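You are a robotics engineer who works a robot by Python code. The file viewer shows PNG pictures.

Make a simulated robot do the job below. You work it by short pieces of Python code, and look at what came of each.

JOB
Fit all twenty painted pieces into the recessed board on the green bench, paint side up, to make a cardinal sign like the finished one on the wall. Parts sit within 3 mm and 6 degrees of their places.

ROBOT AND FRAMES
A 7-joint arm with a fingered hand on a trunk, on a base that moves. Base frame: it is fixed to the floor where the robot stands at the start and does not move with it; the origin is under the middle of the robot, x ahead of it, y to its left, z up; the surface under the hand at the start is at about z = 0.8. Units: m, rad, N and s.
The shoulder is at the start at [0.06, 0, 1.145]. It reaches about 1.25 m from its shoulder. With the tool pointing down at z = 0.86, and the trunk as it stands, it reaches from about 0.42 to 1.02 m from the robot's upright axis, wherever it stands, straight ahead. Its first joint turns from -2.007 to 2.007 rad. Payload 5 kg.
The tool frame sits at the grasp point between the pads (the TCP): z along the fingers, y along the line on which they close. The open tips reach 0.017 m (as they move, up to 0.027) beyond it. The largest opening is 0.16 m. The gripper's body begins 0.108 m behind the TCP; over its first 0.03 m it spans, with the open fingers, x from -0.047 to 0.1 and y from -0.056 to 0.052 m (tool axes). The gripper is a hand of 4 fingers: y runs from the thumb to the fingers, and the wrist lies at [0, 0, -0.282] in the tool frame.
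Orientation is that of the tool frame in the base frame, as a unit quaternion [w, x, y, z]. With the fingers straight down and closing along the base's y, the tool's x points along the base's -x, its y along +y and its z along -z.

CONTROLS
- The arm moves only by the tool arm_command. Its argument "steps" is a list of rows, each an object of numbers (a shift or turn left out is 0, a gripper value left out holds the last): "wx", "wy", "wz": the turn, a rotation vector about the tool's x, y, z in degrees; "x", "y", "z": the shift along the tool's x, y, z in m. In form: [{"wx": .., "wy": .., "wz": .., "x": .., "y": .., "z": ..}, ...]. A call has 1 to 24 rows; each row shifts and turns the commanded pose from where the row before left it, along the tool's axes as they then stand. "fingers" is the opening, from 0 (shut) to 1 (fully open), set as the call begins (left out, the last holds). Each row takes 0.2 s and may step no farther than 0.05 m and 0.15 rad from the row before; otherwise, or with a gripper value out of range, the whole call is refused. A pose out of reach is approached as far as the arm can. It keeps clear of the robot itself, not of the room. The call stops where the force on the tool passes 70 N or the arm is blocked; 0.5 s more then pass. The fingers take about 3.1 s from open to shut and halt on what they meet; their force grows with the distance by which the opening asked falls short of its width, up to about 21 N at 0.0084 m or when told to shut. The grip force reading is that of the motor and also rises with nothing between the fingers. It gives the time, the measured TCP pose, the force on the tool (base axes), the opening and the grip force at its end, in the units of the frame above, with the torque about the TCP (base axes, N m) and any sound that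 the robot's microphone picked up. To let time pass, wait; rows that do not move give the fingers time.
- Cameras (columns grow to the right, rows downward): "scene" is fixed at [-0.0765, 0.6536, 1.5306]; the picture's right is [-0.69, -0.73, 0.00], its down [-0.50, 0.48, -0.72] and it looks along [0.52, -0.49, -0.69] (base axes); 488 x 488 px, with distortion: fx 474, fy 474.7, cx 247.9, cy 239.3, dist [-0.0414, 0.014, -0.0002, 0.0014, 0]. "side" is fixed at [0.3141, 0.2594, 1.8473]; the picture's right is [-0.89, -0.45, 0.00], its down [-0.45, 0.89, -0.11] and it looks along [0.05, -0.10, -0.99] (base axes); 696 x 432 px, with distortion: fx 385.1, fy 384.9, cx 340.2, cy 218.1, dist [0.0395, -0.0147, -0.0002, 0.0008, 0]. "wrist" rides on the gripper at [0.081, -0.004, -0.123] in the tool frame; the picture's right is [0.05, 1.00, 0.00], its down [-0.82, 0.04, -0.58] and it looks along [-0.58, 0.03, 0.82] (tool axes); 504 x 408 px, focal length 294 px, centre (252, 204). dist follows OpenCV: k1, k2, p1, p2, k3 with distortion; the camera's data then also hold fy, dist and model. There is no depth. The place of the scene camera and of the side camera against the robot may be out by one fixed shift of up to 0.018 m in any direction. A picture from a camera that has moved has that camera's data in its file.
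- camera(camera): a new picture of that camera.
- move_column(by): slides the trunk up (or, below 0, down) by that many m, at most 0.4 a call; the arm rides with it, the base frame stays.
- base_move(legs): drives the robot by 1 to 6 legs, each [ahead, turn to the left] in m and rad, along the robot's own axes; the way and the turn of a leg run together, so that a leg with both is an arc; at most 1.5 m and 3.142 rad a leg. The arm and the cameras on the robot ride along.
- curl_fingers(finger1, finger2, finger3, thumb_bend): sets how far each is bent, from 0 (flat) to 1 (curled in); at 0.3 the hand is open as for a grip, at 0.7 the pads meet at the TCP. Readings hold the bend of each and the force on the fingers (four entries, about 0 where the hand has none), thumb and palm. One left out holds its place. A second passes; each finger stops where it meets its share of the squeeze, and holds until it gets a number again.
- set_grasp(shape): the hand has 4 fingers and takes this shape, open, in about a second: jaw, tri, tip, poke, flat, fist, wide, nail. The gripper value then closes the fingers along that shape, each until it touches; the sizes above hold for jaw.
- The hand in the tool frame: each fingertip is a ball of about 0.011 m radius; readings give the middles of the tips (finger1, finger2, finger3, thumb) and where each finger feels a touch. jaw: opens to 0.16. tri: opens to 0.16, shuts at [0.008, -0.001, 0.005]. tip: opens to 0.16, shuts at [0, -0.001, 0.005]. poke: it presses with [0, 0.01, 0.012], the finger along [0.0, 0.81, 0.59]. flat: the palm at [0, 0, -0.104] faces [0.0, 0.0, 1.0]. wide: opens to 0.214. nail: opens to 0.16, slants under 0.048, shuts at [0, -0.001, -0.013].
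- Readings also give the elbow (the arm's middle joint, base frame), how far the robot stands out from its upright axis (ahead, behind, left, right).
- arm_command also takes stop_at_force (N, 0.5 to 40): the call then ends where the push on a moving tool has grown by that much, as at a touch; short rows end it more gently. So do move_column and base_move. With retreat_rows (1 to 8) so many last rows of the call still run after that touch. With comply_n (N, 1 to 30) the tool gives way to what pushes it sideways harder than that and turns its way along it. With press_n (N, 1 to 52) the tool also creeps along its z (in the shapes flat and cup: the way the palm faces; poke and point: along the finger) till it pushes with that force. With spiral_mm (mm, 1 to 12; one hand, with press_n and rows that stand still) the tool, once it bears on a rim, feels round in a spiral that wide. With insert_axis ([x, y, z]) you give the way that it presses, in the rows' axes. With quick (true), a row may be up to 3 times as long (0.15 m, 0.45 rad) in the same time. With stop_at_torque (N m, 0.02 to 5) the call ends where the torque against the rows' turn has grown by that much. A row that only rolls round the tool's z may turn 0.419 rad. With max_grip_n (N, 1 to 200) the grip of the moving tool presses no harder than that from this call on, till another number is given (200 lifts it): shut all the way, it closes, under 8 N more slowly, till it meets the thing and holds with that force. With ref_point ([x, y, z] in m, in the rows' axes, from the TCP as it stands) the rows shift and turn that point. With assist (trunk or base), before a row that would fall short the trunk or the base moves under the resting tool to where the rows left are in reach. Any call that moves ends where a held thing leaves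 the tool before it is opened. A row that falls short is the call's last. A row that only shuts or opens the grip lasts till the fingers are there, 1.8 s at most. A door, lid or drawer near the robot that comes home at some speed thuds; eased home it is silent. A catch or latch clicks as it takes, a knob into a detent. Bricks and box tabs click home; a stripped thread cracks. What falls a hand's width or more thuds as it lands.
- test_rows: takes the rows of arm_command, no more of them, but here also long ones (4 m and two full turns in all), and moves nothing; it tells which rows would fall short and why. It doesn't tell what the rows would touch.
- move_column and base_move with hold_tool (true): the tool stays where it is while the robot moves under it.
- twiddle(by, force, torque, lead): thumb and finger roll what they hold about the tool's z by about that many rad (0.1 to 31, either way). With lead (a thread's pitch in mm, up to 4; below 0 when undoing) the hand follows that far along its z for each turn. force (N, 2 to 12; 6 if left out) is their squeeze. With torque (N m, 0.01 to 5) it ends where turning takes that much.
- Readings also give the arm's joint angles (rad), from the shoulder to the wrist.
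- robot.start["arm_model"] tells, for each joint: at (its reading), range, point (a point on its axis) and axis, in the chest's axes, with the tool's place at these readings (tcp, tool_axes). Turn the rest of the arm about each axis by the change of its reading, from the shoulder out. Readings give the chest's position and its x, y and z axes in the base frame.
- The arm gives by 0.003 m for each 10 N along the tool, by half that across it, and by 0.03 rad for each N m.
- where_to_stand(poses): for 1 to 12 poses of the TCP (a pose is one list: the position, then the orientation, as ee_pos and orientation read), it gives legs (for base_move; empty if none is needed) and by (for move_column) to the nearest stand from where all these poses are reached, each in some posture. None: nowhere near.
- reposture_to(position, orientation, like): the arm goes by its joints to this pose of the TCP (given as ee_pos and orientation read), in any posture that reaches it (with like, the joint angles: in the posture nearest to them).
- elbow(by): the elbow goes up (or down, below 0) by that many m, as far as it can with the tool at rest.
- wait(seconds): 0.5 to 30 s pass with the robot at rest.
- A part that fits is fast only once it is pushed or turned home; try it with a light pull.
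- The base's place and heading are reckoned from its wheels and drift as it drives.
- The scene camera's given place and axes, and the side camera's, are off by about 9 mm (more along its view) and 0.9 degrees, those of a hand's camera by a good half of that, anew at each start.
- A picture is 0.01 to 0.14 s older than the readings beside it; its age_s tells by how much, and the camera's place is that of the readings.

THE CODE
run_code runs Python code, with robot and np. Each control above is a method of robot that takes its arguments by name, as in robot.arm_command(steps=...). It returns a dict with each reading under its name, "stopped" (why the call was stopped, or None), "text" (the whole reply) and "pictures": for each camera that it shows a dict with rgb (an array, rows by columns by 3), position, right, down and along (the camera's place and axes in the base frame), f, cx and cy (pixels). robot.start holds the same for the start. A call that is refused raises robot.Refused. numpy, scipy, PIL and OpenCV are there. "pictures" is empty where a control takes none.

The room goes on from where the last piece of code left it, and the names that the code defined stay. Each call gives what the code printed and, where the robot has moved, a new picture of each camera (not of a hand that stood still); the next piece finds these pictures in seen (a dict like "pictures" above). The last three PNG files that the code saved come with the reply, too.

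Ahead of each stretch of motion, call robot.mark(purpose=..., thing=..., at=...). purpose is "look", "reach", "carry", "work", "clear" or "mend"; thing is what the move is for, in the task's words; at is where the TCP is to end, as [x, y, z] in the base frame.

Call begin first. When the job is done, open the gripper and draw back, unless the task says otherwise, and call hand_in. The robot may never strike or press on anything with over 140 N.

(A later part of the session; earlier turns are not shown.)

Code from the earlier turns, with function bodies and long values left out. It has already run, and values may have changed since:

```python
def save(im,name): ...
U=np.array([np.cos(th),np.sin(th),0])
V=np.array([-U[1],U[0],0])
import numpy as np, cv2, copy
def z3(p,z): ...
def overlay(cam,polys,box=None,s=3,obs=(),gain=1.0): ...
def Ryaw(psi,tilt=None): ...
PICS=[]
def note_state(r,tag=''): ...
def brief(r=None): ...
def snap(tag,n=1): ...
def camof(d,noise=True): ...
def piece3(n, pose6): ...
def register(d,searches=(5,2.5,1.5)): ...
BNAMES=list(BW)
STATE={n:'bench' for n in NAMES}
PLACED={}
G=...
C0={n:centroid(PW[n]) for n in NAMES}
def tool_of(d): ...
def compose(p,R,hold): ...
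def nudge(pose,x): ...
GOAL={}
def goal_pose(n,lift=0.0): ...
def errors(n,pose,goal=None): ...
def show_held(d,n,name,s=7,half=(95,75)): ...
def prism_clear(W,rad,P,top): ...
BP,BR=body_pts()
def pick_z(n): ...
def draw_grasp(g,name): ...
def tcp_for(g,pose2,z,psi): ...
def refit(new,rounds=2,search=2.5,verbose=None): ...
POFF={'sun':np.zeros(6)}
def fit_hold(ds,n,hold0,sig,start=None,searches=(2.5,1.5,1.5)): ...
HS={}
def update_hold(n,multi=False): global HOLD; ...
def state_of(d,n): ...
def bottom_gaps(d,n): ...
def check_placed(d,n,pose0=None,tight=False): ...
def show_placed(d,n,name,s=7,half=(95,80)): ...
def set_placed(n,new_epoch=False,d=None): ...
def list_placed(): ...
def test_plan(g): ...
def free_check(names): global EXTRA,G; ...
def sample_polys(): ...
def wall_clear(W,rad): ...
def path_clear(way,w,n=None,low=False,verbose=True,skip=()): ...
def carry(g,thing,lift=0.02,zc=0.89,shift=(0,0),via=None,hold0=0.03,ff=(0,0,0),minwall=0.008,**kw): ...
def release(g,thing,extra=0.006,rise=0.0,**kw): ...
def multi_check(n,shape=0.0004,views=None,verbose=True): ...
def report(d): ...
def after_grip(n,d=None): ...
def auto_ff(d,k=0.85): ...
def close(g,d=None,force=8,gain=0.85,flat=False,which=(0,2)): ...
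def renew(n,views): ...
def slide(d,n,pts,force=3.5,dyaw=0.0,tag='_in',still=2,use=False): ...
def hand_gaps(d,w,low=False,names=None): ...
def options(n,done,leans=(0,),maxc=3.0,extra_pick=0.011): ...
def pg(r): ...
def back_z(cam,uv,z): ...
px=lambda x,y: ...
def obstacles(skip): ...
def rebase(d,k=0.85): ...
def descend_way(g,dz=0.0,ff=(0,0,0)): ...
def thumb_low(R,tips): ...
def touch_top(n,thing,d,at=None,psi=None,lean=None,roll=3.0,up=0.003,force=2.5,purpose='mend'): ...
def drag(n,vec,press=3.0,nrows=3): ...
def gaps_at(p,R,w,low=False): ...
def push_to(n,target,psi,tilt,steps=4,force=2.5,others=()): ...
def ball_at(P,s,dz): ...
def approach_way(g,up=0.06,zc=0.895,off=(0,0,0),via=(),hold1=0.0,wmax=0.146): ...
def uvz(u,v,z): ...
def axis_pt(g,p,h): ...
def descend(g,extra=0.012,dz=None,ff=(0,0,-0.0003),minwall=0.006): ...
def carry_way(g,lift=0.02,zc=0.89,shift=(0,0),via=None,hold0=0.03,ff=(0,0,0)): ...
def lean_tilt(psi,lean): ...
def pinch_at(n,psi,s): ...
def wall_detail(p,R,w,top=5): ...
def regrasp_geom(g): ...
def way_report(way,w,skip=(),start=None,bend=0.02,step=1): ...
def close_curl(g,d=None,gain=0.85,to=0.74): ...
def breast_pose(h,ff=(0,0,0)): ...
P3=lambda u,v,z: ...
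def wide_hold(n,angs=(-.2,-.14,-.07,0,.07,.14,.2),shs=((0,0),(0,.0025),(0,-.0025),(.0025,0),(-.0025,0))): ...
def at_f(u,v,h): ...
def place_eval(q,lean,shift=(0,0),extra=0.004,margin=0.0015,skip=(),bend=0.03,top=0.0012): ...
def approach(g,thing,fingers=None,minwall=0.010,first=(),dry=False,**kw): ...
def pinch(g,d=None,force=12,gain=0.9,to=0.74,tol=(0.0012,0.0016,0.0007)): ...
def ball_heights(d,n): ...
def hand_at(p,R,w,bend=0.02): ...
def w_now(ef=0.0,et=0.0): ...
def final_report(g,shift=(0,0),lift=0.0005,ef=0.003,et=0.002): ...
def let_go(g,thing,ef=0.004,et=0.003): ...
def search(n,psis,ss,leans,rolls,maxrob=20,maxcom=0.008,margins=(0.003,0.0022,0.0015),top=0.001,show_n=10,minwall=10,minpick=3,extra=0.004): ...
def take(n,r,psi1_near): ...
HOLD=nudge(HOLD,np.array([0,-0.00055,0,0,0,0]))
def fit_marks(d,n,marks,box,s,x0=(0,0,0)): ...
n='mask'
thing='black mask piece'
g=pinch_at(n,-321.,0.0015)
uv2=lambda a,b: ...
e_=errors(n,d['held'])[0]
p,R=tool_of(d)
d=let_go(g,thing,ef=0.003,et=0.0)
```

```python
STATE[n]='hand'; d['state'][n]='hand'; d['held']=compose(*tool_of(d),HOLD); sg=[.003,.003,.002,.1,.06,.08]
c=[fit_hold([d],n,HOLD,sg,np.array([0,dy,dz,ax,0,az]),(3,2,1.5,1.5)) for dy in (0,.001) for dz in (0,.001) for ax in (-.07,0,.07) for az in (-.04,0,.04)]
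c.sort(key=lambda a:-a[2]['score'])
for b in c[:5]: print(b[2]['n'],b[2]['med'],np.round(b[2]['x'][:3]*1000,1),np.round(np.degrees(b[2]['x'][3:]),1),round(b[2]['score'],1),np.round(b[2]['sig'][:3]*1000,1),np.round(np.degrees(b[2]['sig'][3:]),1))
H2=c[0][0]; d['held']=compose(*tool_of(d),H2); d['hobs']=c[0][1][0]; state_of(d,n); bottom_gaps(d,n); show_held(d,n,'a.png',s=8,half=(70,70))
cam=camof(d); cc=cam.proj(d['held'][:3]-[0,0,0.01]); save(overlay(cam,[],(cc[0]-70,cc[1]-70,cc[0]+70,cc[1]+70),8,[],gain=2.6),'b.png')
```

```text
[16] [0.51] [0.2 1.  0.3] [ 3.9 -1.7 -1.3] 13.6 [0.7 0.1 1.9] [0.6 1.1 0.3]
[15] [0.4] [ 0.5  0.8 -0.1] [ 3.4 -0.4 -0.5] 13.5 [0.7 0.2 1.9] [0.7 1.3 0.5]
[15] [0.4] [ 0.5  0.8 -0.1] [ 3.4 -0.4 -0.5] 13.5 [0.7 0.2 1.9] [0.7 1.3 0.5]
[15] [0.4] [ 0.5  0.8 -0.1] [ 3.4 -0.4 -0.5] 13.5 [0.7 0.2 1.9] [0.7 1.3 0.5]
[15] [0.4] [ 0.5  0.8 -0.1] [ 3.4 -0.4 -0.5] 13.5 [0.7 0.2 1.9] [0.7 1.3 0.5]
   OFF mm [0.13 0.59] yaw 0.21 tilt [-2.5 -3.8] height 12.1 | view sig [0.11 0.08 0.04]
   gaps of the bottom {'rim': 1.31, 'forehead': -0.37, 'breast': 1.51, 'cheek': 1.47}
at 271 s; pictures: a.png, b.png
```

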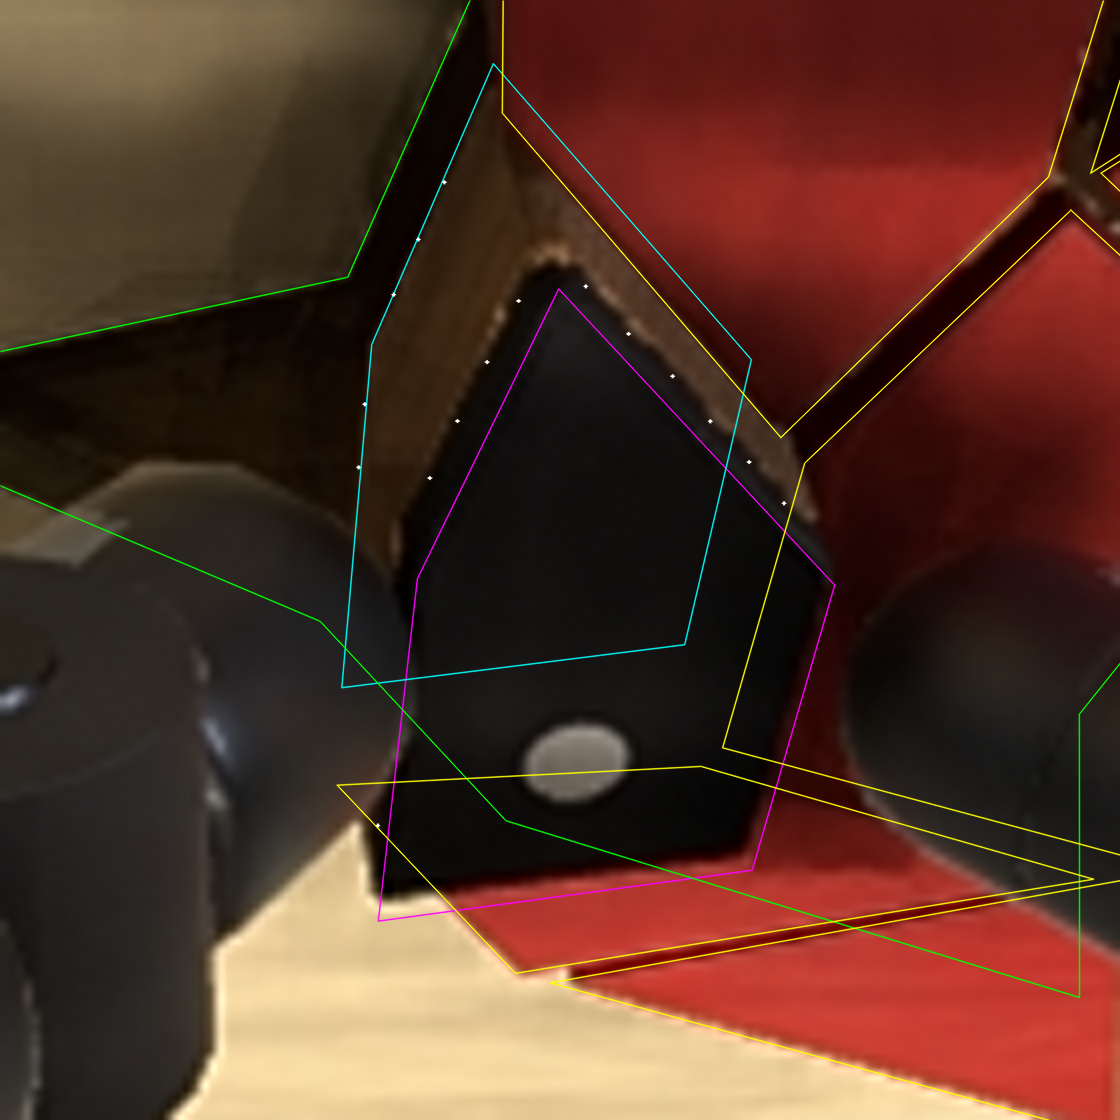

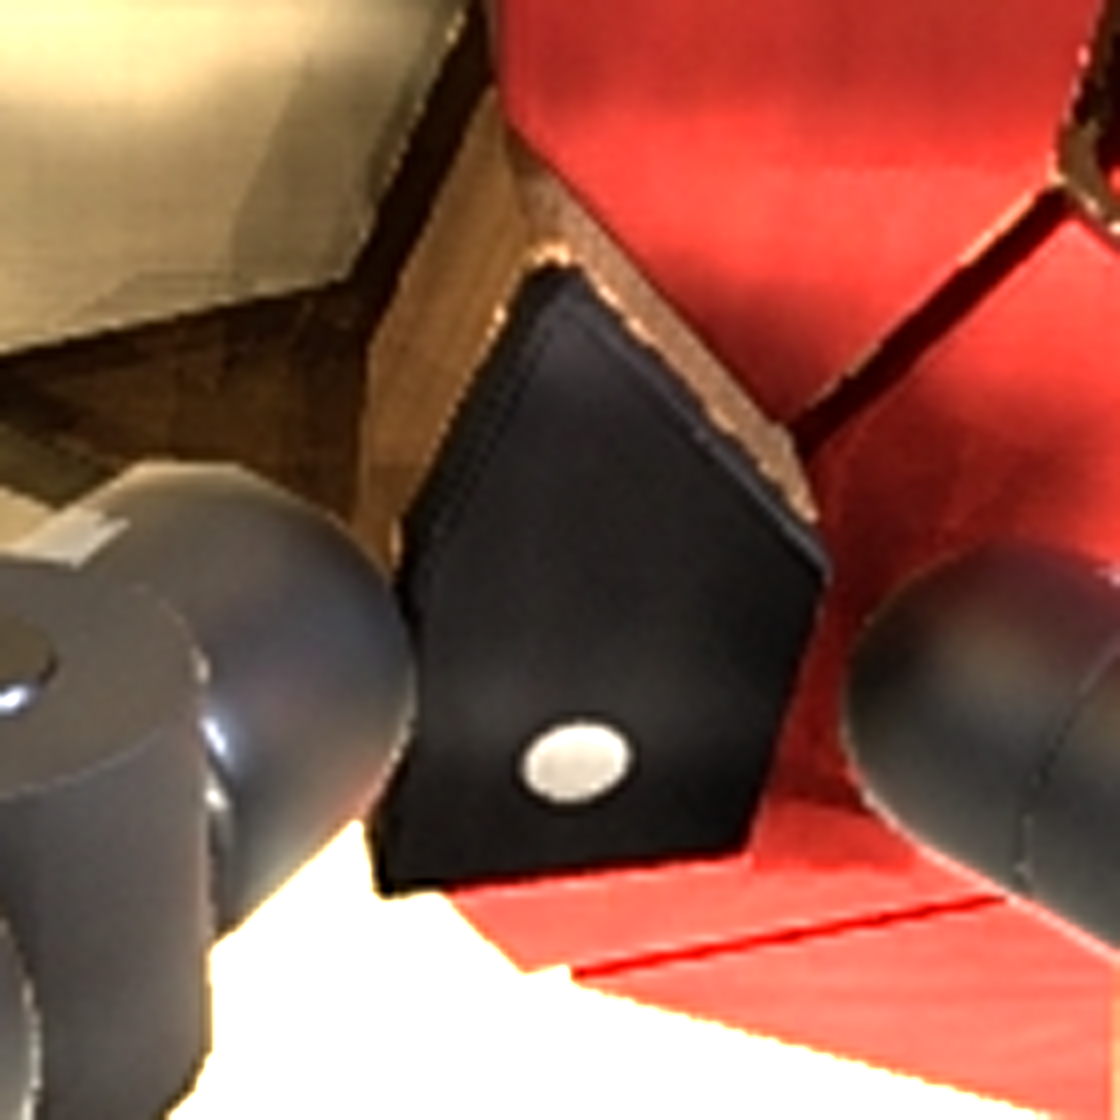

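```python
r=robot.curl_fingers(thumb_bend=0.635); note_state(r,n+' open2'); brief(); print(r['bend'])
STATE[n]='placed'; POFF[n]=np.r_[-0.0005,0.0005,0,0,0,0]; PLACED[n]=nudge(goal_pose(n),POFF[n]); d=snap(n+'_free2',3); register(d,(4,2,1.5)); report(d); check_placed(d,n,PLACED[n].copy()); show_placed(d,n,'a.png',s=8,half=(70,70))
cam=camof(d); cc=cam.proj(goal_pose(n)[:3]); box=(cc[0]-60,cc[1]-60,cc[0]+60,cc[1]+60); save(overlay(cam,[(piece3(n,goal_pose(n)),(0,255,0))],box,9,[],gain=2.6),'b.png')
```

```text
t 272.3 p [0.5123, 0.2254, 0.8528] yaw 39.4 err mm [ 1.   0.3 -1.3] deg [ 0.14 -0.13 -0.03] F [-0.1, 0.6, -0.4] w 0.1401 ff [0.0, 0.0, 0.0, 0.1, 0.0, 0.0] tips [-0.0001  0.0293  0.0063] [ 0.0002 -0.0276  0.0045] q7 2.517  
[0.02, 0.61, 0.0, 0.63]
mask_free2 view 128 1.28 dn [-1.2 -0.4  0.7 -3.2  4.8  0.8] | vis-cmd [ 2.1  0.  -1.8] [ 0.41 -0.11  0.19]
   free fit: n 10 med 0.28 off [-0.9   0.62] yaw 0.51 tilt [-0.7  0.9] height -1.6 sig [0.7 0.4 0.6] [2.1 2.  0.6]
   flat fit: n 11 med 0.45 off [-0.6   0.55] yaw 0.83 sig [0.59 0.35]
   gaps {'rim': 1.24, 'forehead': 0.04, 'breast': 0.71, 'cheek': 0.87}
at 272 s; pictures: scene, wrist, side, a.png, b.png
```

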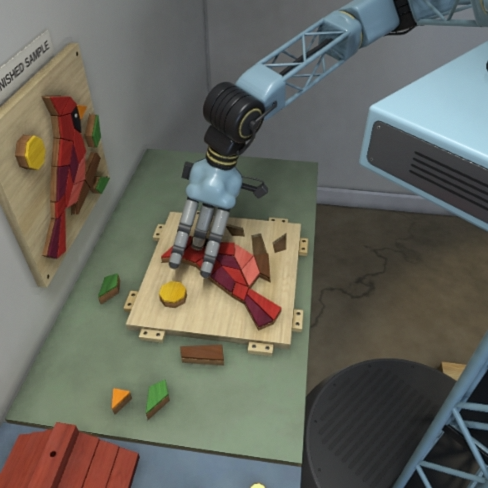

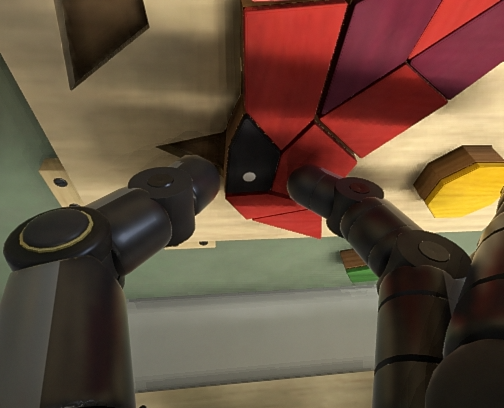

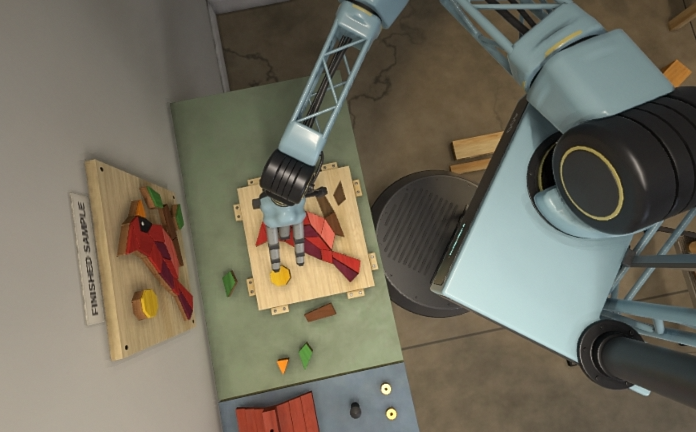

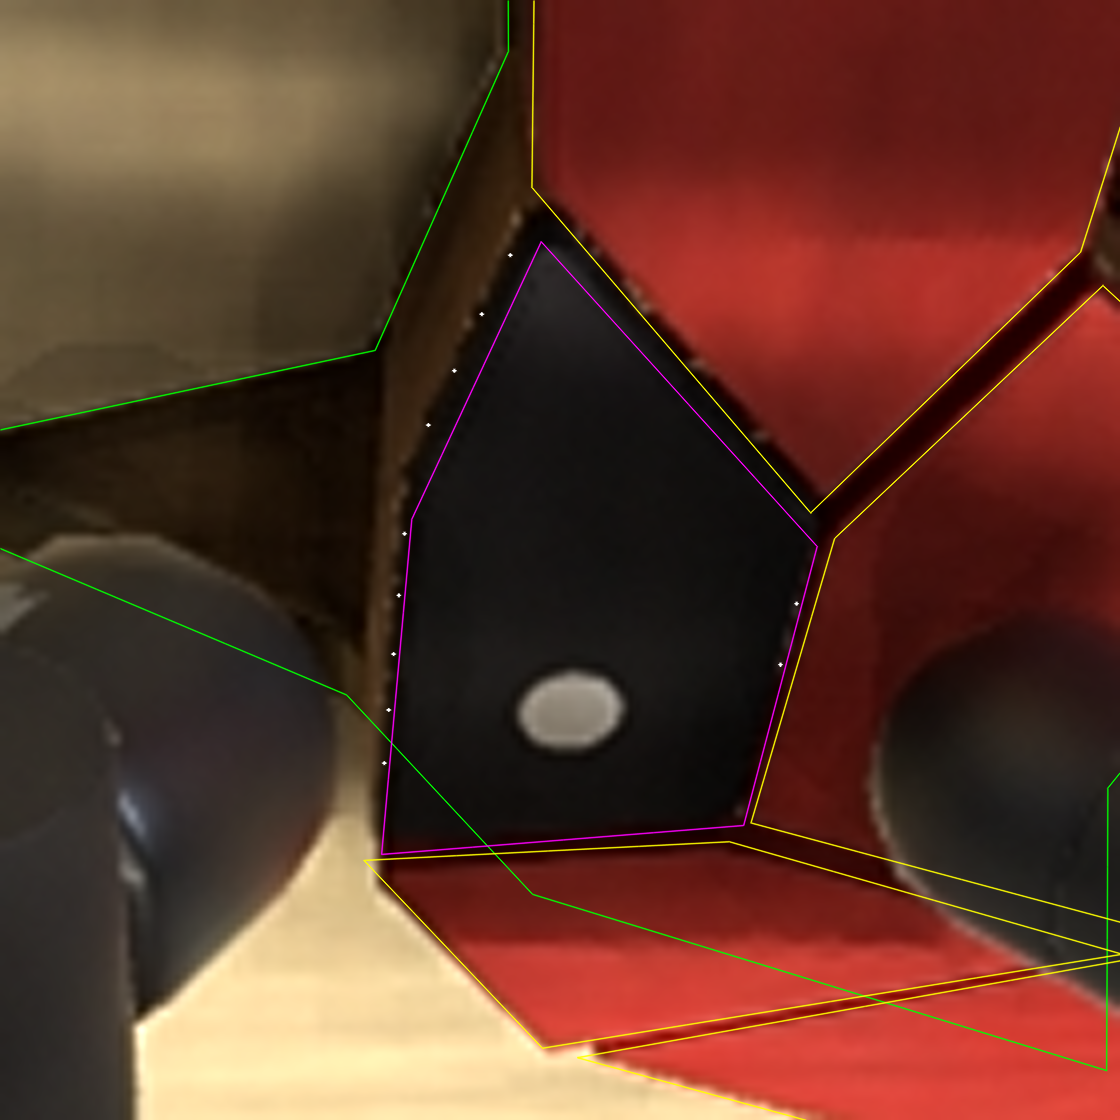

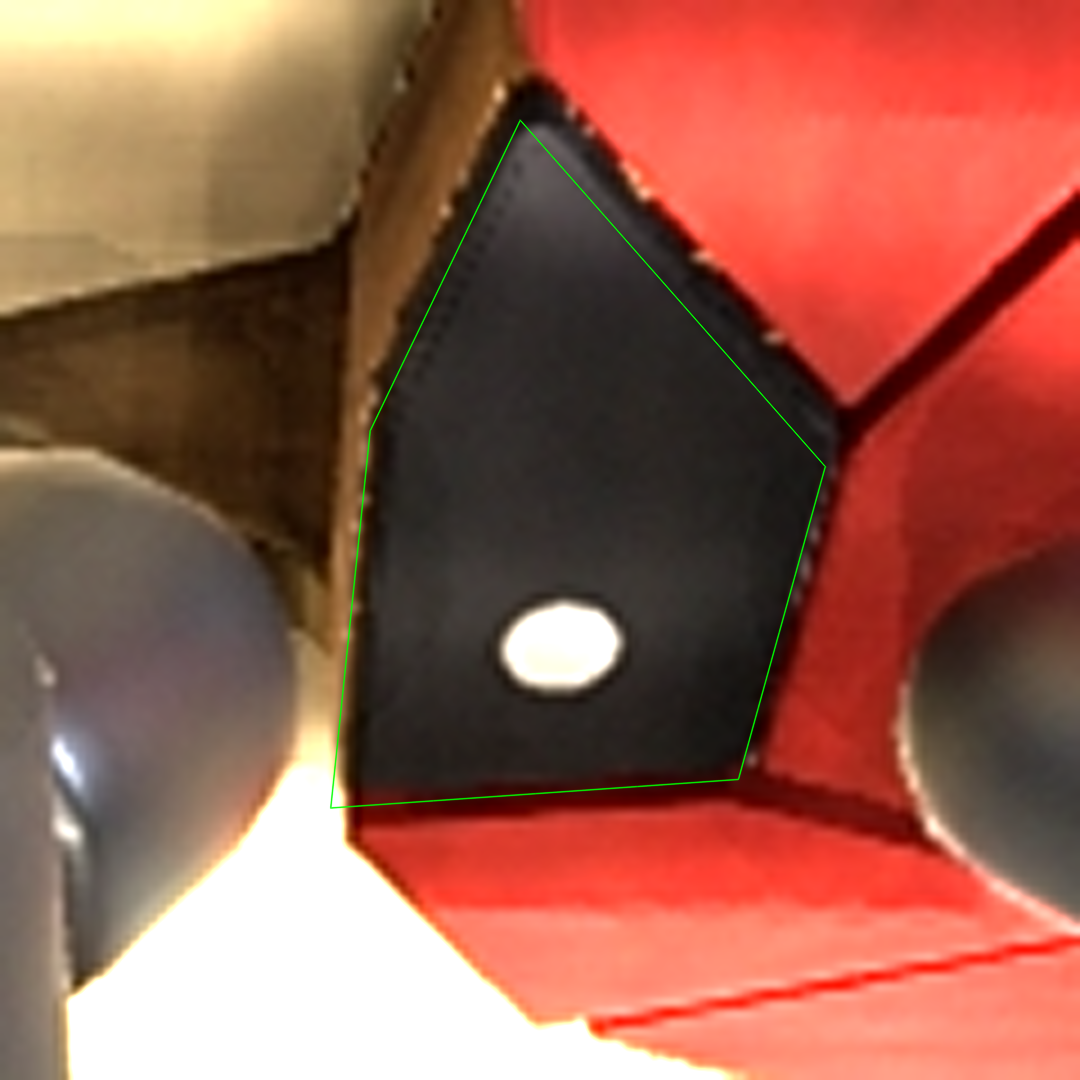

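```python
v0=[v for v in PICS if v['tag']=='mask_in'][-1]
d['cam'].pos=v0['cam'].pos.copy(); d['cam'].R=v0['cam'].R.copy(); d['dn']=v0['dn'].copy()
for m in ('breast','forehead','cheek','mask'):
    print(m,'was',np.round(POFF[m][:2]*1000,2),round(float(np.degrees(POFF[m][5])),2)); keep_=POFF[m].copy(); check_placed(d,m,PLACED[m].copy())
    if m in('cheek',): POFF[m]=keep_; PLACED[m]=nudge(goal_pose(m),keep_)
cam=camof(d); save(overlay(cam,[(piece3(m,PLACED[m]),(255,255,0)) for m in PLACED]+[(z3(G[k],G['zb'][0]),(0,255,0)) for k in BNAMES],(190,0,400,250),5,[],gain=1.6),'a.png')
```

```text
breast was [-0.23 -0.76] -0.04
   free fit: n 31 med 0.39 off [-1.56 -0.89] yaw 1.33 tilt [0.5 1.3] height 0.9 sig [0.1 0.1 0.2] [0.8 0.6 0.1]
   flat fit: n 31 med 1.26 off [-0.93 -0.53] yaw 1.19 sig [0.05 0.05]
   gaps {'rim': 0.38, 'belly1': 1.45, 'back': 2.45, 'cheek': 1.58, 'wingD': 1.76, 'mask': 1.94}
forehead was [ 0.18 -0.83] -1.54
   free fit: n 9 med 0.34 off [0.24 0.38] yaw -0.46 tilt [-0.4 -0.4] height 1.2 sig [1.1 1.2 1.2] [1.9 0.9 1.3]
   flat fit: n 3 med 0.18 off [ 0.7  -0.23] yaw -0.35 sig [0.65 1.9 ]
   gaps {'rim': 0.04, 'crest': 0.35, 'cheek': 1.82, 'mask': 1.41}
cheek was [-0.09  0.53] -0.09
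   free fit: n 6 med 0.54 off [0.25 0.48] yaw 0.43 tilt [-0.1  0. ] height 0.1 sig [0.5 2.  1.9] [2.2 2.3 0.7]
   flat fit: n 8 med 0.36 off [ 0.29 -0.47] yaw 0.37 sig [0.07 0.44]
   gaps {'rim': 1.18, 'forehead': 1.61, 'crest': 1.28, 'breast': 0.58, 'back': 2.79, 'wingD': 2.73, 'mask': -0.03}
mask was [-0.6   0.55] 0.83
   free fit: n 14 med 0.30 off [-0.36  1.61] yaw 0.37 tilt [1.2 0.5] height -1.1 sig [0.5 0.4 0.6] [0.8 1.4 0.6]
   flat fit: n 15 med 0.63 off [-1.08  0.44] yaw 0.24 sig [0.09 0.06]
   gaps {'rim': 1.55, 'forehead': 1.99, 'breast': 1.24, 'cheek': 0.89}
at 272 s; pictures: a.png
```

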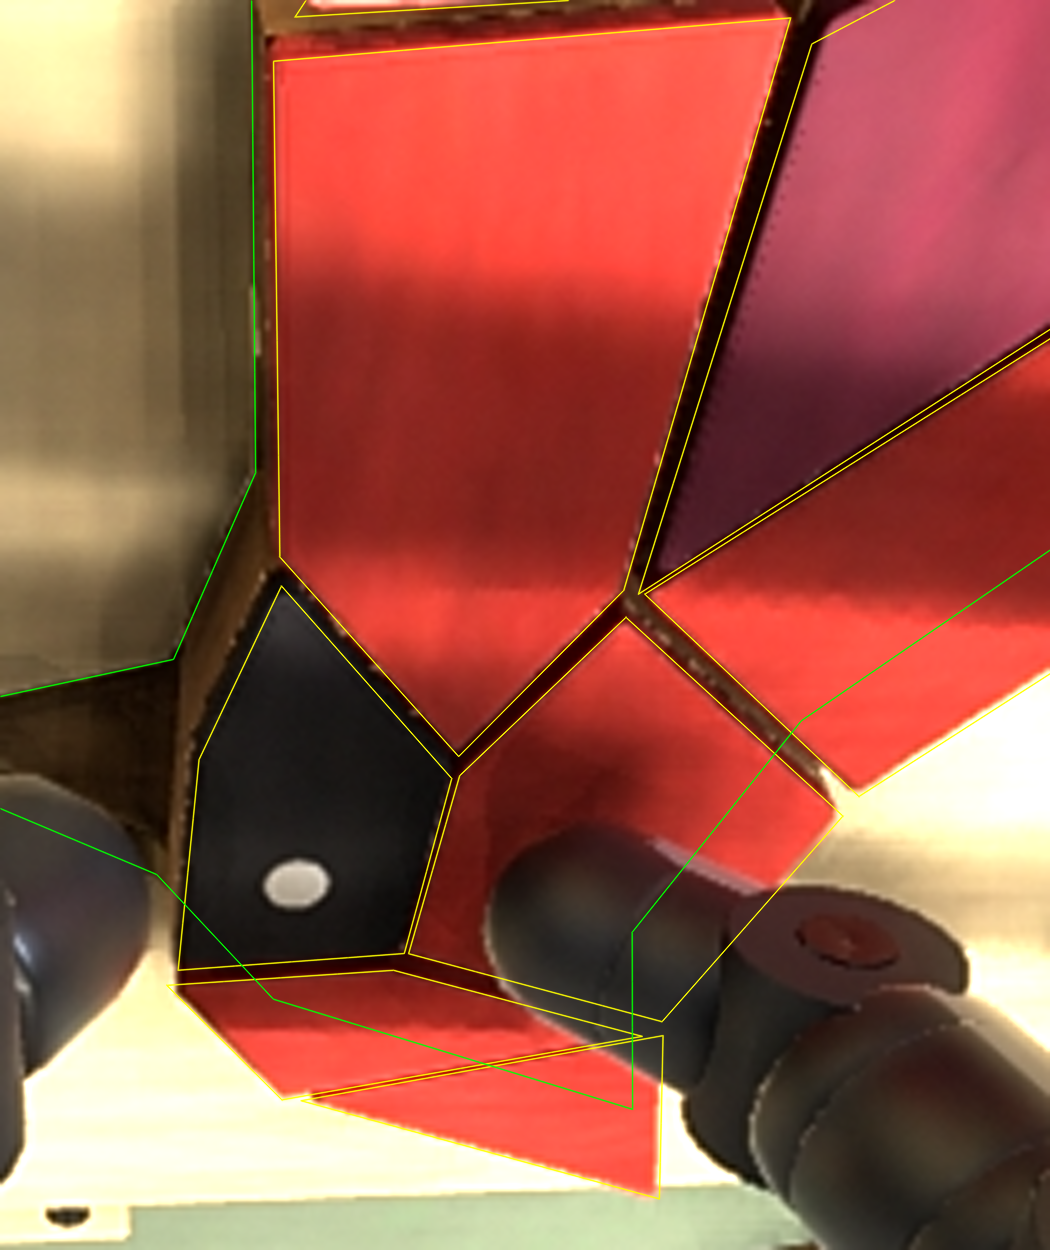

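```python
for m in ('breast','forehead','mask'): set_placed(m,new_epoch=True,d=d)
L=refit([d],rounds=1); list_placed()
for m,done in (('beak',[]),('branchR',[]),('leafT',['branchR']),('leafL',['branchR','beak'])):
    keep,al=options(m,done,leans=(-14,-7,0,7,14),maxc=4.0); print(m,np.round(np.degrees(GOAL[m][2]),1),G['h'+m+'_'])
    for r in keep[:5]: pg(r)
```

```text
he [ 0.0004  0.0035  0.0036  0.0028  0.0042 -0.0015] [0.0001 0.0001 0.0002 0.0003 0.0004 0.0004]
zt [0.8009] zb [0.8173] dep [0.0059] tp [0.0046] bias [0.147]
mask_free2 [0.1 0.4 0.5 0.5 0.3 0.8] 145 0.49
gaps [0.0007] [0.0001] worst shape [(1.3, 'breast'), (1.3, 'wingR'), (1.5, 'bird'), (1.6, 'cheek')]
   belly2 [-0.34 -0.75] -0.56 {'rim': 0.2, 'branchL': 0.1, 'tailR': 2.8, 'rump': 2.6, 'belly1': 0.1, 'wingR': 3.6, 'wingD': 2.8}
   branchL [-0.46  0.31] 0.04 {'rim': 0.4, 'belly2': 0.1, 'belly1': 0.4}
   rump [-0.44 -0.22] -0.54 {'rim': 0.6, 'tailM': 0.7, 'tailR': 1.2, 'belly2': 2.6, 'wingM': 1.8, 'wingR': 0.1}
   wingR [0.97 1.36] -0.29 {'rim': 3.2, 'rump': 0.1, 'belly2': 3.6, 'belly1': 3.8, 'wingM': 0.0, 'back': 0.2, 'wingD': 0.3}
   breast [-1.2  -0.36] 1.23 {'rim': 0.6, 'belly1': 1.3, 'back': 2.2, 'cheek': 1.3, 'wingD': 2.3, 'mask': 1.5}
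   forehead [ 0.54 -0.18] -0.1 {'rim': 0.2, 'crest': 0.5, 'cheek': 1.7, 'mask': 1.8}
   crest [-0.66 -0.19] 0.01 {'rim': 0.3, 'forehead': 0.5, 'cheek': 0.7}
   mask [-1.02  0.73] 0.18 {'rim': 1.8, 'forehead': 1.8, 'breast': 1.5, 'cheek': 0.6}
   belly1 [-1.51 -0.51] -0.01 {'rim': 0.3, 'branchL': 0.4, 'belly2': 0.1, 'wingR': 3.8, 'breast': 1.3, 'wingD': 2.8}
   wingD [-1.02  1.1 ] 0.36 {'rim': 31.2, 'belly2': 2.8, 'belly1': 2.8, 'wingM': 0.8, 'wingR': 0.3, 'breast': 2.3, 'back': 0.3, 'cheek': 3.4}
   tailR [-0.16 -0.43] -0.04 {'rim': 0.4, 'tailM': 2.5, 'rump': 1.2, 'belly2': 2.8}
   wingM [-0.35  0.32] -0.06 {'rim': 0.5, 'rump': 1.8, 'wingR': 0.0, 'back': 0.5, 'wingD': 0.8}
   cheek [-0.02  0.49] -0.09 {'rim': 0.3, 'forehead': 1.7, 'crest': 0.7, 'breast': 1.3, 'back': 2.6, 'wingD': 3.4, 'mask': 0.6}
   tailM [0.03 0.68] 0.02 {'rim': 0.1, 'tailR': 2.5, 'rump': 0.7}
   sun [-0.13  0.08] -0.26 {'rim': 0.6}
   back [-1.28  0.46] -0.17 {'rim': 0.2, 'wingM': 0.5, 'wingR': 0.2, 'breast': 2.2, 'cheek': 2.6, 'wingD': 0.3}
beak 179.6 [0.0239]
   5.25 psi -60 -> -240 lean -14 a 24 com 0 w 18.4 vd 11 14 zs 0.0 {'pick_wall': 21, 'pick': 4, 'pick_hi': 126, 'pick_lo': 107, 'place_wall': 150, 'place_hi': 15, 'place_lo': -2}
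   10.13 psi -240 -> -60 lean 0 a 24 com 0 w 18.4 vd 14 11 zs 0.0 {'pick_wall': 17, 'pick': -1, 'pick_hi': 36, 'pick_lo': 10, 'place_wall': 92, 'place_hi': 31, 'place_lo': 10}
branchR -83.1 [0.0197]
   8.38 psi 48 -> -35 lean 0 a 8 com 0 w 25.9 vd 36 34 zs 3.2 {'pick_wall': 48, 'pick': -2, 'pick_hi': 35, 'pick_lo': 15, 'place_wall': 216, 'place_hi': 6, 'place_lo': -10}
   12.48 psi -135 -> -218 lean 0 a 6 com 0 w 25.8 vd 33 36 zs 0.6 {'pick_wall': 102, 'pick': -4, 'pick_hi': 0, 'pick_lo': -8, 'place_wall': 272, 'place_hi': 29, 'place_lo': 9}
leafT 179.2 [0.0249]
   1.61 psi -279 -> -100 lean -14 a 12 com 3 w 33.8 vd 8 3 zs 0.0 {'pick_wall': 20, 'pick': 7, 'pick_hi': 4, 'pick_lo': -13, 'place_wall': 267, 'place_hi': 15, 'place_lo': 18}
   21.51 psi -108 -> -289 lean 14 a 24 com 0 w 35.4 vd 4 15 zs 0.0 {'pick_wall': -23, 'pick': 13, 'pick_hi': 76, 'pick_lo': 74, 'place_wall': 261, 'place_hi': 15, 'place_lo': 24}
   40.32 psi -69 -> -250 lean 14 a 23 com 0 w 27.2 vd 11 4 zs 0.0 {'pick_wall': -62, 'pick': 5, 'pick_hi': 140, 'pick_lo': 123, 'place_wall': 311, 'place_hi': 56, 'place_lo': 33}
leafL -110.6 [0.0248]
   0.00 psi -96 -> -207 lean 0 a 10 com 0 w 31.3 vd 3 15 zs 0.0 {'pick_wall': 38, 'pick': 62, 'pick_hi': 18, 'pick_lo': 8, 'place_wall': 221, 'place_hi': 22, 'place_lo': 10}
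   0.15 psi -36 -> -147 lean 7 a 10 com 1 w 31.4 vd 14 2 zs 0.0 {'pick_wall': 13, 'pick': 97, 'pick_hi': 108, 'pick_lo': 96, 'place_wall': 205, 'place_hi': 58, 'place_lo': 31}
   1.00 psi -276 -> -27 lean 0 a 10 com 0 w 31.3 vd 15 3 zs 0.0 {'pick_wall': 22, 'pick': 65, 'pick_hi': 158, 'pick_lo': 146, 'place_wall': 163, 'place_hi': 4, 'place_lo': -13}
   1.01 psi -216 -> 33 lean 0 a 10 com 1 w 31.4 vd 2 14 zs 0.0 {'pick_wall': 49, 'pick': 98, 'pick_hi': 44, 'pick_lo': 57, 'place_wall': 238, 'place_hi': 7, 'place_lo': -11}
at 272 s; pictures: none, as the robot has not moved
```

```python
code=r'''
def pick_eval(q,lean,dz,gf,gt,bend=0.03):
    """gf, gt: gaps of finger and thumb to the piece before closing"""
    n=q['n']; q=dict(q,lean=lean); psi0=q['psi0']; R0=Ryaw(psi0,lean_tilt(psi0,lean)); p0=tcp_for(q,np.r_[C0[n],0],pick_z(n)+dz,psi0)+Ryaw(psi0)[:,1]*(gf-gt)/2
    W,rad,B=hand_at(p0,R0,q['w']+gf+gt,bend); ob=obstacles(n); o={}
    for k,sl in (('f',slice(0,10)),('t',slice(10,20)),('i',slice(20,26))):
        c=min((prism_clear(W[sl],rad[sl],P,tp).min(),m) for m,P,tp in ob); o[k]=(round(float(c[0]*1000),1),c[1])
    o['wall']=round(float(min(wall_clear(W,rad),wall_clear(B,BR))*1000),1); return o
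class pretend:
    def __init__(s,done): s.done=done
    def __enter__(s):
        s.S=dict(STATE); s.P=dict(PLACED)
        for m in s.done:
            if STATE[m]!='placed': STATE[m]='placed'; PLACED[m]=goal_pose(m)
    def __exit__(s,*a): STATE.update(s.S); PLACED.clear(); PLACED.update(s.P)
'''
open('/workdir/runs/start0/lib42.py','w').write(code); exec(code)
print(np.round(np.c_[G['branchR']@U[:2],G['branchR']@V[:2]],4))
for done in ([],['leafL'],['leafT']):
  with pretend(done):
    res=[]
    for psi in list(range(-144,-125,3))+list(range(-321,-302,3)):
      for s in np.arange(-0.010,0.0101,0.005):
        q=pinch_at('branchR',psi,s)
        if q['rob']>14 or q['com']>0.0085: continue
        for lean in (-6,0,6):
          for roll in (-5,-3,0):
            e=place_eval(q,(roll,lean),margin=0.002,top=-0.002); gf,gt=(0.003,0.009) if psi>-200 else (0.008,0.003); o=pick_eval(q,(roll,lean),e['dz'],gf,gt)
            c=min(o['f'][0],o['t'][0],o['i'][0],4); res.append((-c+e['zs']*0.7+q['rob']*0.05+q['com']*100,psi,round(s*1000),lean,roll,round(q['rob']),round(q['com']*1000),e['zs'],e['why'],e['balls'],o))
    res.sort(key=lambda r:r[0]); print(done)
    for r in [r for r in res if r[1]>-200][:3]+[r for r in res if r[1]<-200][:3]: print('  %.1f'%r[0],r[1:])
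```

```text
[[-0.1234  0.4499]
 [-0.0935  0.4574]
 [-0.1075  0.5302]
 [-0.1274  0.5234]]
[]
  -2.2 (-135, 5, 0, -5, 6, 4, 0, {}, array([21.7, 19.9]), {'f': (2.9, 'board'), 't': (39.9, 'leafL'), 'i': (5.9, 'sun'), 'wall': 92.0})
  -1.9 (-132, 5, 6, -3, 8, 4, 0, {}, array([21.7, 21.5]), {'f': (2.7, 'board'), 't': (44.8, 'leafL'), 'i': (3.9, 'sun'), 'wall': 100.2})
  -1.8 (-135, 5, 0, -3, 6, 4, 0, {}, array([21.7, 21.5]), {'f': (2.5, 'board'), 't': (40.7, 'leafL'), 'i': (3.0, 'sun'), 'wall': 93.8})
  0.3 (-315, -5, 6, 0, 6, 4, 0, {}, array([19.4, 21.7]), {'f': (40.1, 'leafL'), 't': (0.4, 'board'), 'i': (25.6, 'leafL'), 'wall': 41.2})
  0.7 (-315, -5, 0, 0, 6, 4, 0.5, {'f:breast': 0.5}, array([19.4, 21.7]), {'f': (41.4, 'leafL'), 't': (0.4, 'board'), 'i': (28.9, 'leafL'), 'wall': 42.4})
  0.8 (-318, -5, -6, 0, 11, 4, 0, {}, array([19.4, 21.7]), {'f': (40.2, 'leafL'), 't': (0.2, 'board'), 'i': (26.1, 'leafL'), 'wall': 41.0})
['leafL']
  -2.2 (-135, 5, 0, -5, 6, 4, 0, {}, array([21.7, 19.9]), {'f': (2.9, 'board'), 't': (61.4, 'board'), 'i': (5.9, 'sun'), 'wall': 92.0})
  -1.9 (-132, 5, 6, -3, 8, 4, 0, {}, array([21.7, 21.5]), {'f': (2.7, 'board'), 't': (61.4, 'board'), 'i': (3.9, 'sun'), 'wall': 100.2})
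  -1.8 (-135, 5, 0, -3, 6, 4, 0, {}, array([21.7, 21.5]), {'f': (2.5, 'board'), 't': (61.5, 'board'), 'i': (3.0, 'sun'), 'wall': 93.8})
  0.3 (-315, -5, 6, 0, 6, 4, 0, {}, array([19.4, 21.7]), {'f': (58.6, 'board'), 't': (0.4, 'board'), 'i': (71.7, 'beak'), 'wall': 41.2})
  0.7 (-315, -5, 0, 0, 6, 4, 0.5, {'f:breast': 0.5}, array([19.4, 21.7]), {'f': (58.6, 'board'), 't': (0.4, 'board'), 'i': (75.5, 'beak'), 'wall': 42.4})
  0.8 (-318, -5, -6, 0, 11, 4, 0, {}, array([19.4, 21.7]), {'f': (58.8, 'board'), 't': (0.2, 'board'), 'i': (73.0, 'beak'), 'wall': 41.0})
['leafT']
  7.2 (-129, 5, 0, -5, 13, 4, 13.5, {'f:leafT': 13.5, 't:belly1': 2.5}, array([21.7, 19.8]), {'f': (3.3, 'board'), 't': (44.8, 'leafL'), 'i': (3.3, 'sun'), 'wall': 97.3})
  7.3 (-129, 5, 6, -5, 13, 4, 13.5, {'f:leafT': 13.5, 't:belly1': 3.0}, array([21.7, 19.8]), {'f': (3.2, 'board'), 't': (46.5, 'leafL'), 'i': (6.3, 'sun'), 'wall': 101.6})
  7.5 (-132, 5, 0, -5, 8, 4, 14.0, {'f:leafT': 14.0, 't:belly1': 1.0}, array([21.7, 19.9]), {'f': (3.1, 'board'), 't': (42.3, 'leafL'), 'i': (3.7, 'sun'), 'wall': 94.5})
  11.7 (-309, -5, 6, 0, 13, 4, 16.5, {'t:leafT': 16.5, 'f:breast': 1.0, 'i:mask': 1.0, 'f:belly1': 1.5}, array([19.4, 21.7]), {'f': (44.9, 'leafL'), 't': (0.9, 'board'), 'i': (34.8, 'leafL'), 'wall': 48.6})
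  11.8 (-312, -5, 0, 0, 8, 4, 16.5, {'t:leafT': 16.5, 'f:breast': 1.0, 'f:belly1': 0.5}, array([19.4, 21.7]), {'f': (43.8, 'leafL'), 't': (0.6, 'board'), 'i': (33.9, 'leafL'), 'wall': 45.8})
  11.8 (-312, -5, 6, 0, 8, 4, 16.5, {'t:leafT': 16.5, 'f:breast': 1.0}, array([19.4, 21.7]), {'f': (42.5, 'leafL'), 't': (0.6, 'board'), 'i': (30.2, 'leafL'), 'wall': 44.5})
at 272 s; pictures: none, as the robot has not moved
```

```python
res=[]
for psi in list(np.arange(-246,-233,1.5)):
  for s in np.arange(-0.004,0.0041,0.002):
    q=pinch_at('beak',psi,s)
    if q['rob']>28 or q['com']>0.004: continue
    for lean in (-8,0,8):
      for roll in (-4,-2,0):
        e=place_eval(q,(roll,lean),margin=0.002,top=0.001); o=pick_eval(q,(roll,lean),e['dz'],0.004,0.008)
        c=min(o['f'][0],o['t'][0],o['i'][0],o['wall']*0.4,4); res.append((-c+e['zs']*0.7+q['rob']*0.3+q['com']*200,psi,round(s*1000),lean,roll,round(q['rob'],1),round(q['com']*1000),e['zs'],e['why'],e['balls'],o))
res.sort(key=lambda r:r[0])
for r in res[:10]: print('  %.1f'%r[0],r[1:])
free_check(['beak','leafL','leafT','branchR'])
r=res[0]; n='beak'; thing='orange beak piece'; g=pinch_at(n,float(r[1]),r[2]/1000); e=place_eval(g,(r[4],r[3]),top=0.001); g.update(lean=(r[4],r[3]),dz=e['dz'],psi1=g['psi0']+np.degrees(GOAL[n][2])%360,yoff=-0.002); regrasp_geom(g); print(g); test_plan(g); draw_grasp(g,'a.png')
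```

```text
3.3 (np.float64(-240.0), -4, -8, -4, 24.1, 0, 0, {}, array([22.9, 22.3]), {'f': (4.2, 'leafL'), 't': (65.2, 'leafL'), 'i': (34.7, 'leafL'), 'wall': 26.5})
  3.3 (np.float64(-240.0), -4, 0, -4, 24.1, 0, 0, {}, array([22.9, 22.4]), {'f': (4.6, 'leafL'), 't': (65.2, 'leafL'), 'i': (37.7, 'leafL'), 'wall': 20.7})
  3.3 (np.float64(-240.0), -4, 8, -4, 24.1, 0, 0, {}, array([22.9, 22.3]), {'f': (4.9, 'leafL'), 't': (65.2, 'leafL'), 'i': (40.8, 'leafL'), 'wall': 12.2})
  3.5 (np.float64(-238.5), -4, 0, -4, 24.8, 0, 0, {}, array([22.9, 22.4]), {'f': (4.3, 'leafL'), 't': (65.2, 'leafL'), 'i': (37.3, 'leafL'), 'wall': 23.2})
  3.5 (np.float64(-238.5), -4, 8, -4, 24.8, 0, 0, {}, array([22.9, 22.3]), {'f': (4.5, 'leafL'), 't': (65.2, 'leafL'), 'i': (40.3, 'leafL'), 'wall': 13.3})
  3.6 (np.float64(-238.5), -4, -8, -4, 24.8, 0, 0, {}, array([22.9, 22.3]), {'f': (3.9, 'leafL'), 't': (65.2, 'leafL'), 'i': (34.5, 'leafL'), 'wall': 29.0})
  3.6 (np.float64(-240.0), -2, 0, -4, 24.1, 2, 0, {}, array([22.9, 22.2]), {'f': (4.1, 'leafL'), 't': (65.5, 'leafL'), 'i': (37.6, 'leafL'), 'wall': 22.2})
  3.6 (np.float64(-240.0), -2, 8, -4, 24.1, 2, 0, {}, array([22.9, 22.2]), {'f': (4.3, 'leafL'), 't': (65.5, 'leafL'), 'i': (40.6, 'leafL'), 'wall': 13.3})
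  3.8 (np.float64(-238.5), -2, 8, -4, 24.7, 2, 0, {}, array([22.9, 22.2]), {'f': (4.0, 'leafL'), 't': (65.5, 'leafL'), 'i': (40.2, 'leafL'), 'wall': 14.6})
  3.9 (np.float64(-240.0), -2, -8, -4, 24.1, 2, 0, {}, array([22.9, 22.2]), {'f': (3.7, 'leafL'), 't': (65.5, 'leafL'), 'i': (34.9, 'leafL'), 'wall': 28.1})
beak in use 1 [(0.57, 'own', 1), (5.43, 'own', 2), (5.62, 'own', 0)] vertex sigma 0.78 h 23.8
leafL in use 0 [(0.3, 'hleaf1', 0), (3.03, 'hleaf2', 2), (11.1, 'hleaf1', 2)] vertex sigma 0.30 h 24.8
leafT in use 2 [(0.41, 'hleaf2', 2), (2.91, 'hleaf1', 0), (10.62, 'hleaf2', 0)] vertex sigma 0.36 h 25.0
branchR in use 0 [(0.04, 'own', 0), (4.98, 'own', 2), (34.33, 'own', 1)] vertex sigma 0.21 h 19.7
pinch: w 18.4 angle 24 com 0.1
{'n': 'beak', 'psi0': -240.0, 's': -0.004, 'w': 0.018422962491030783, 'mid': array([0.0043, 0.0055]), 'al': 24.081599029453553, 'rob': 24.133641640259235, 'com': 8.646015566046543e-05, 'v1': 0.01415847911320583, 'v2': 0.011304871718007632, 'lean': (-4, -8), 'dz': np.float64(0.002026043030551695), 'psi1': np.float64(-60.36058284250626), 'yoff': -0.002}
every row is in reach
at 272 s; pictures: scene, wrist, side, a.png
```

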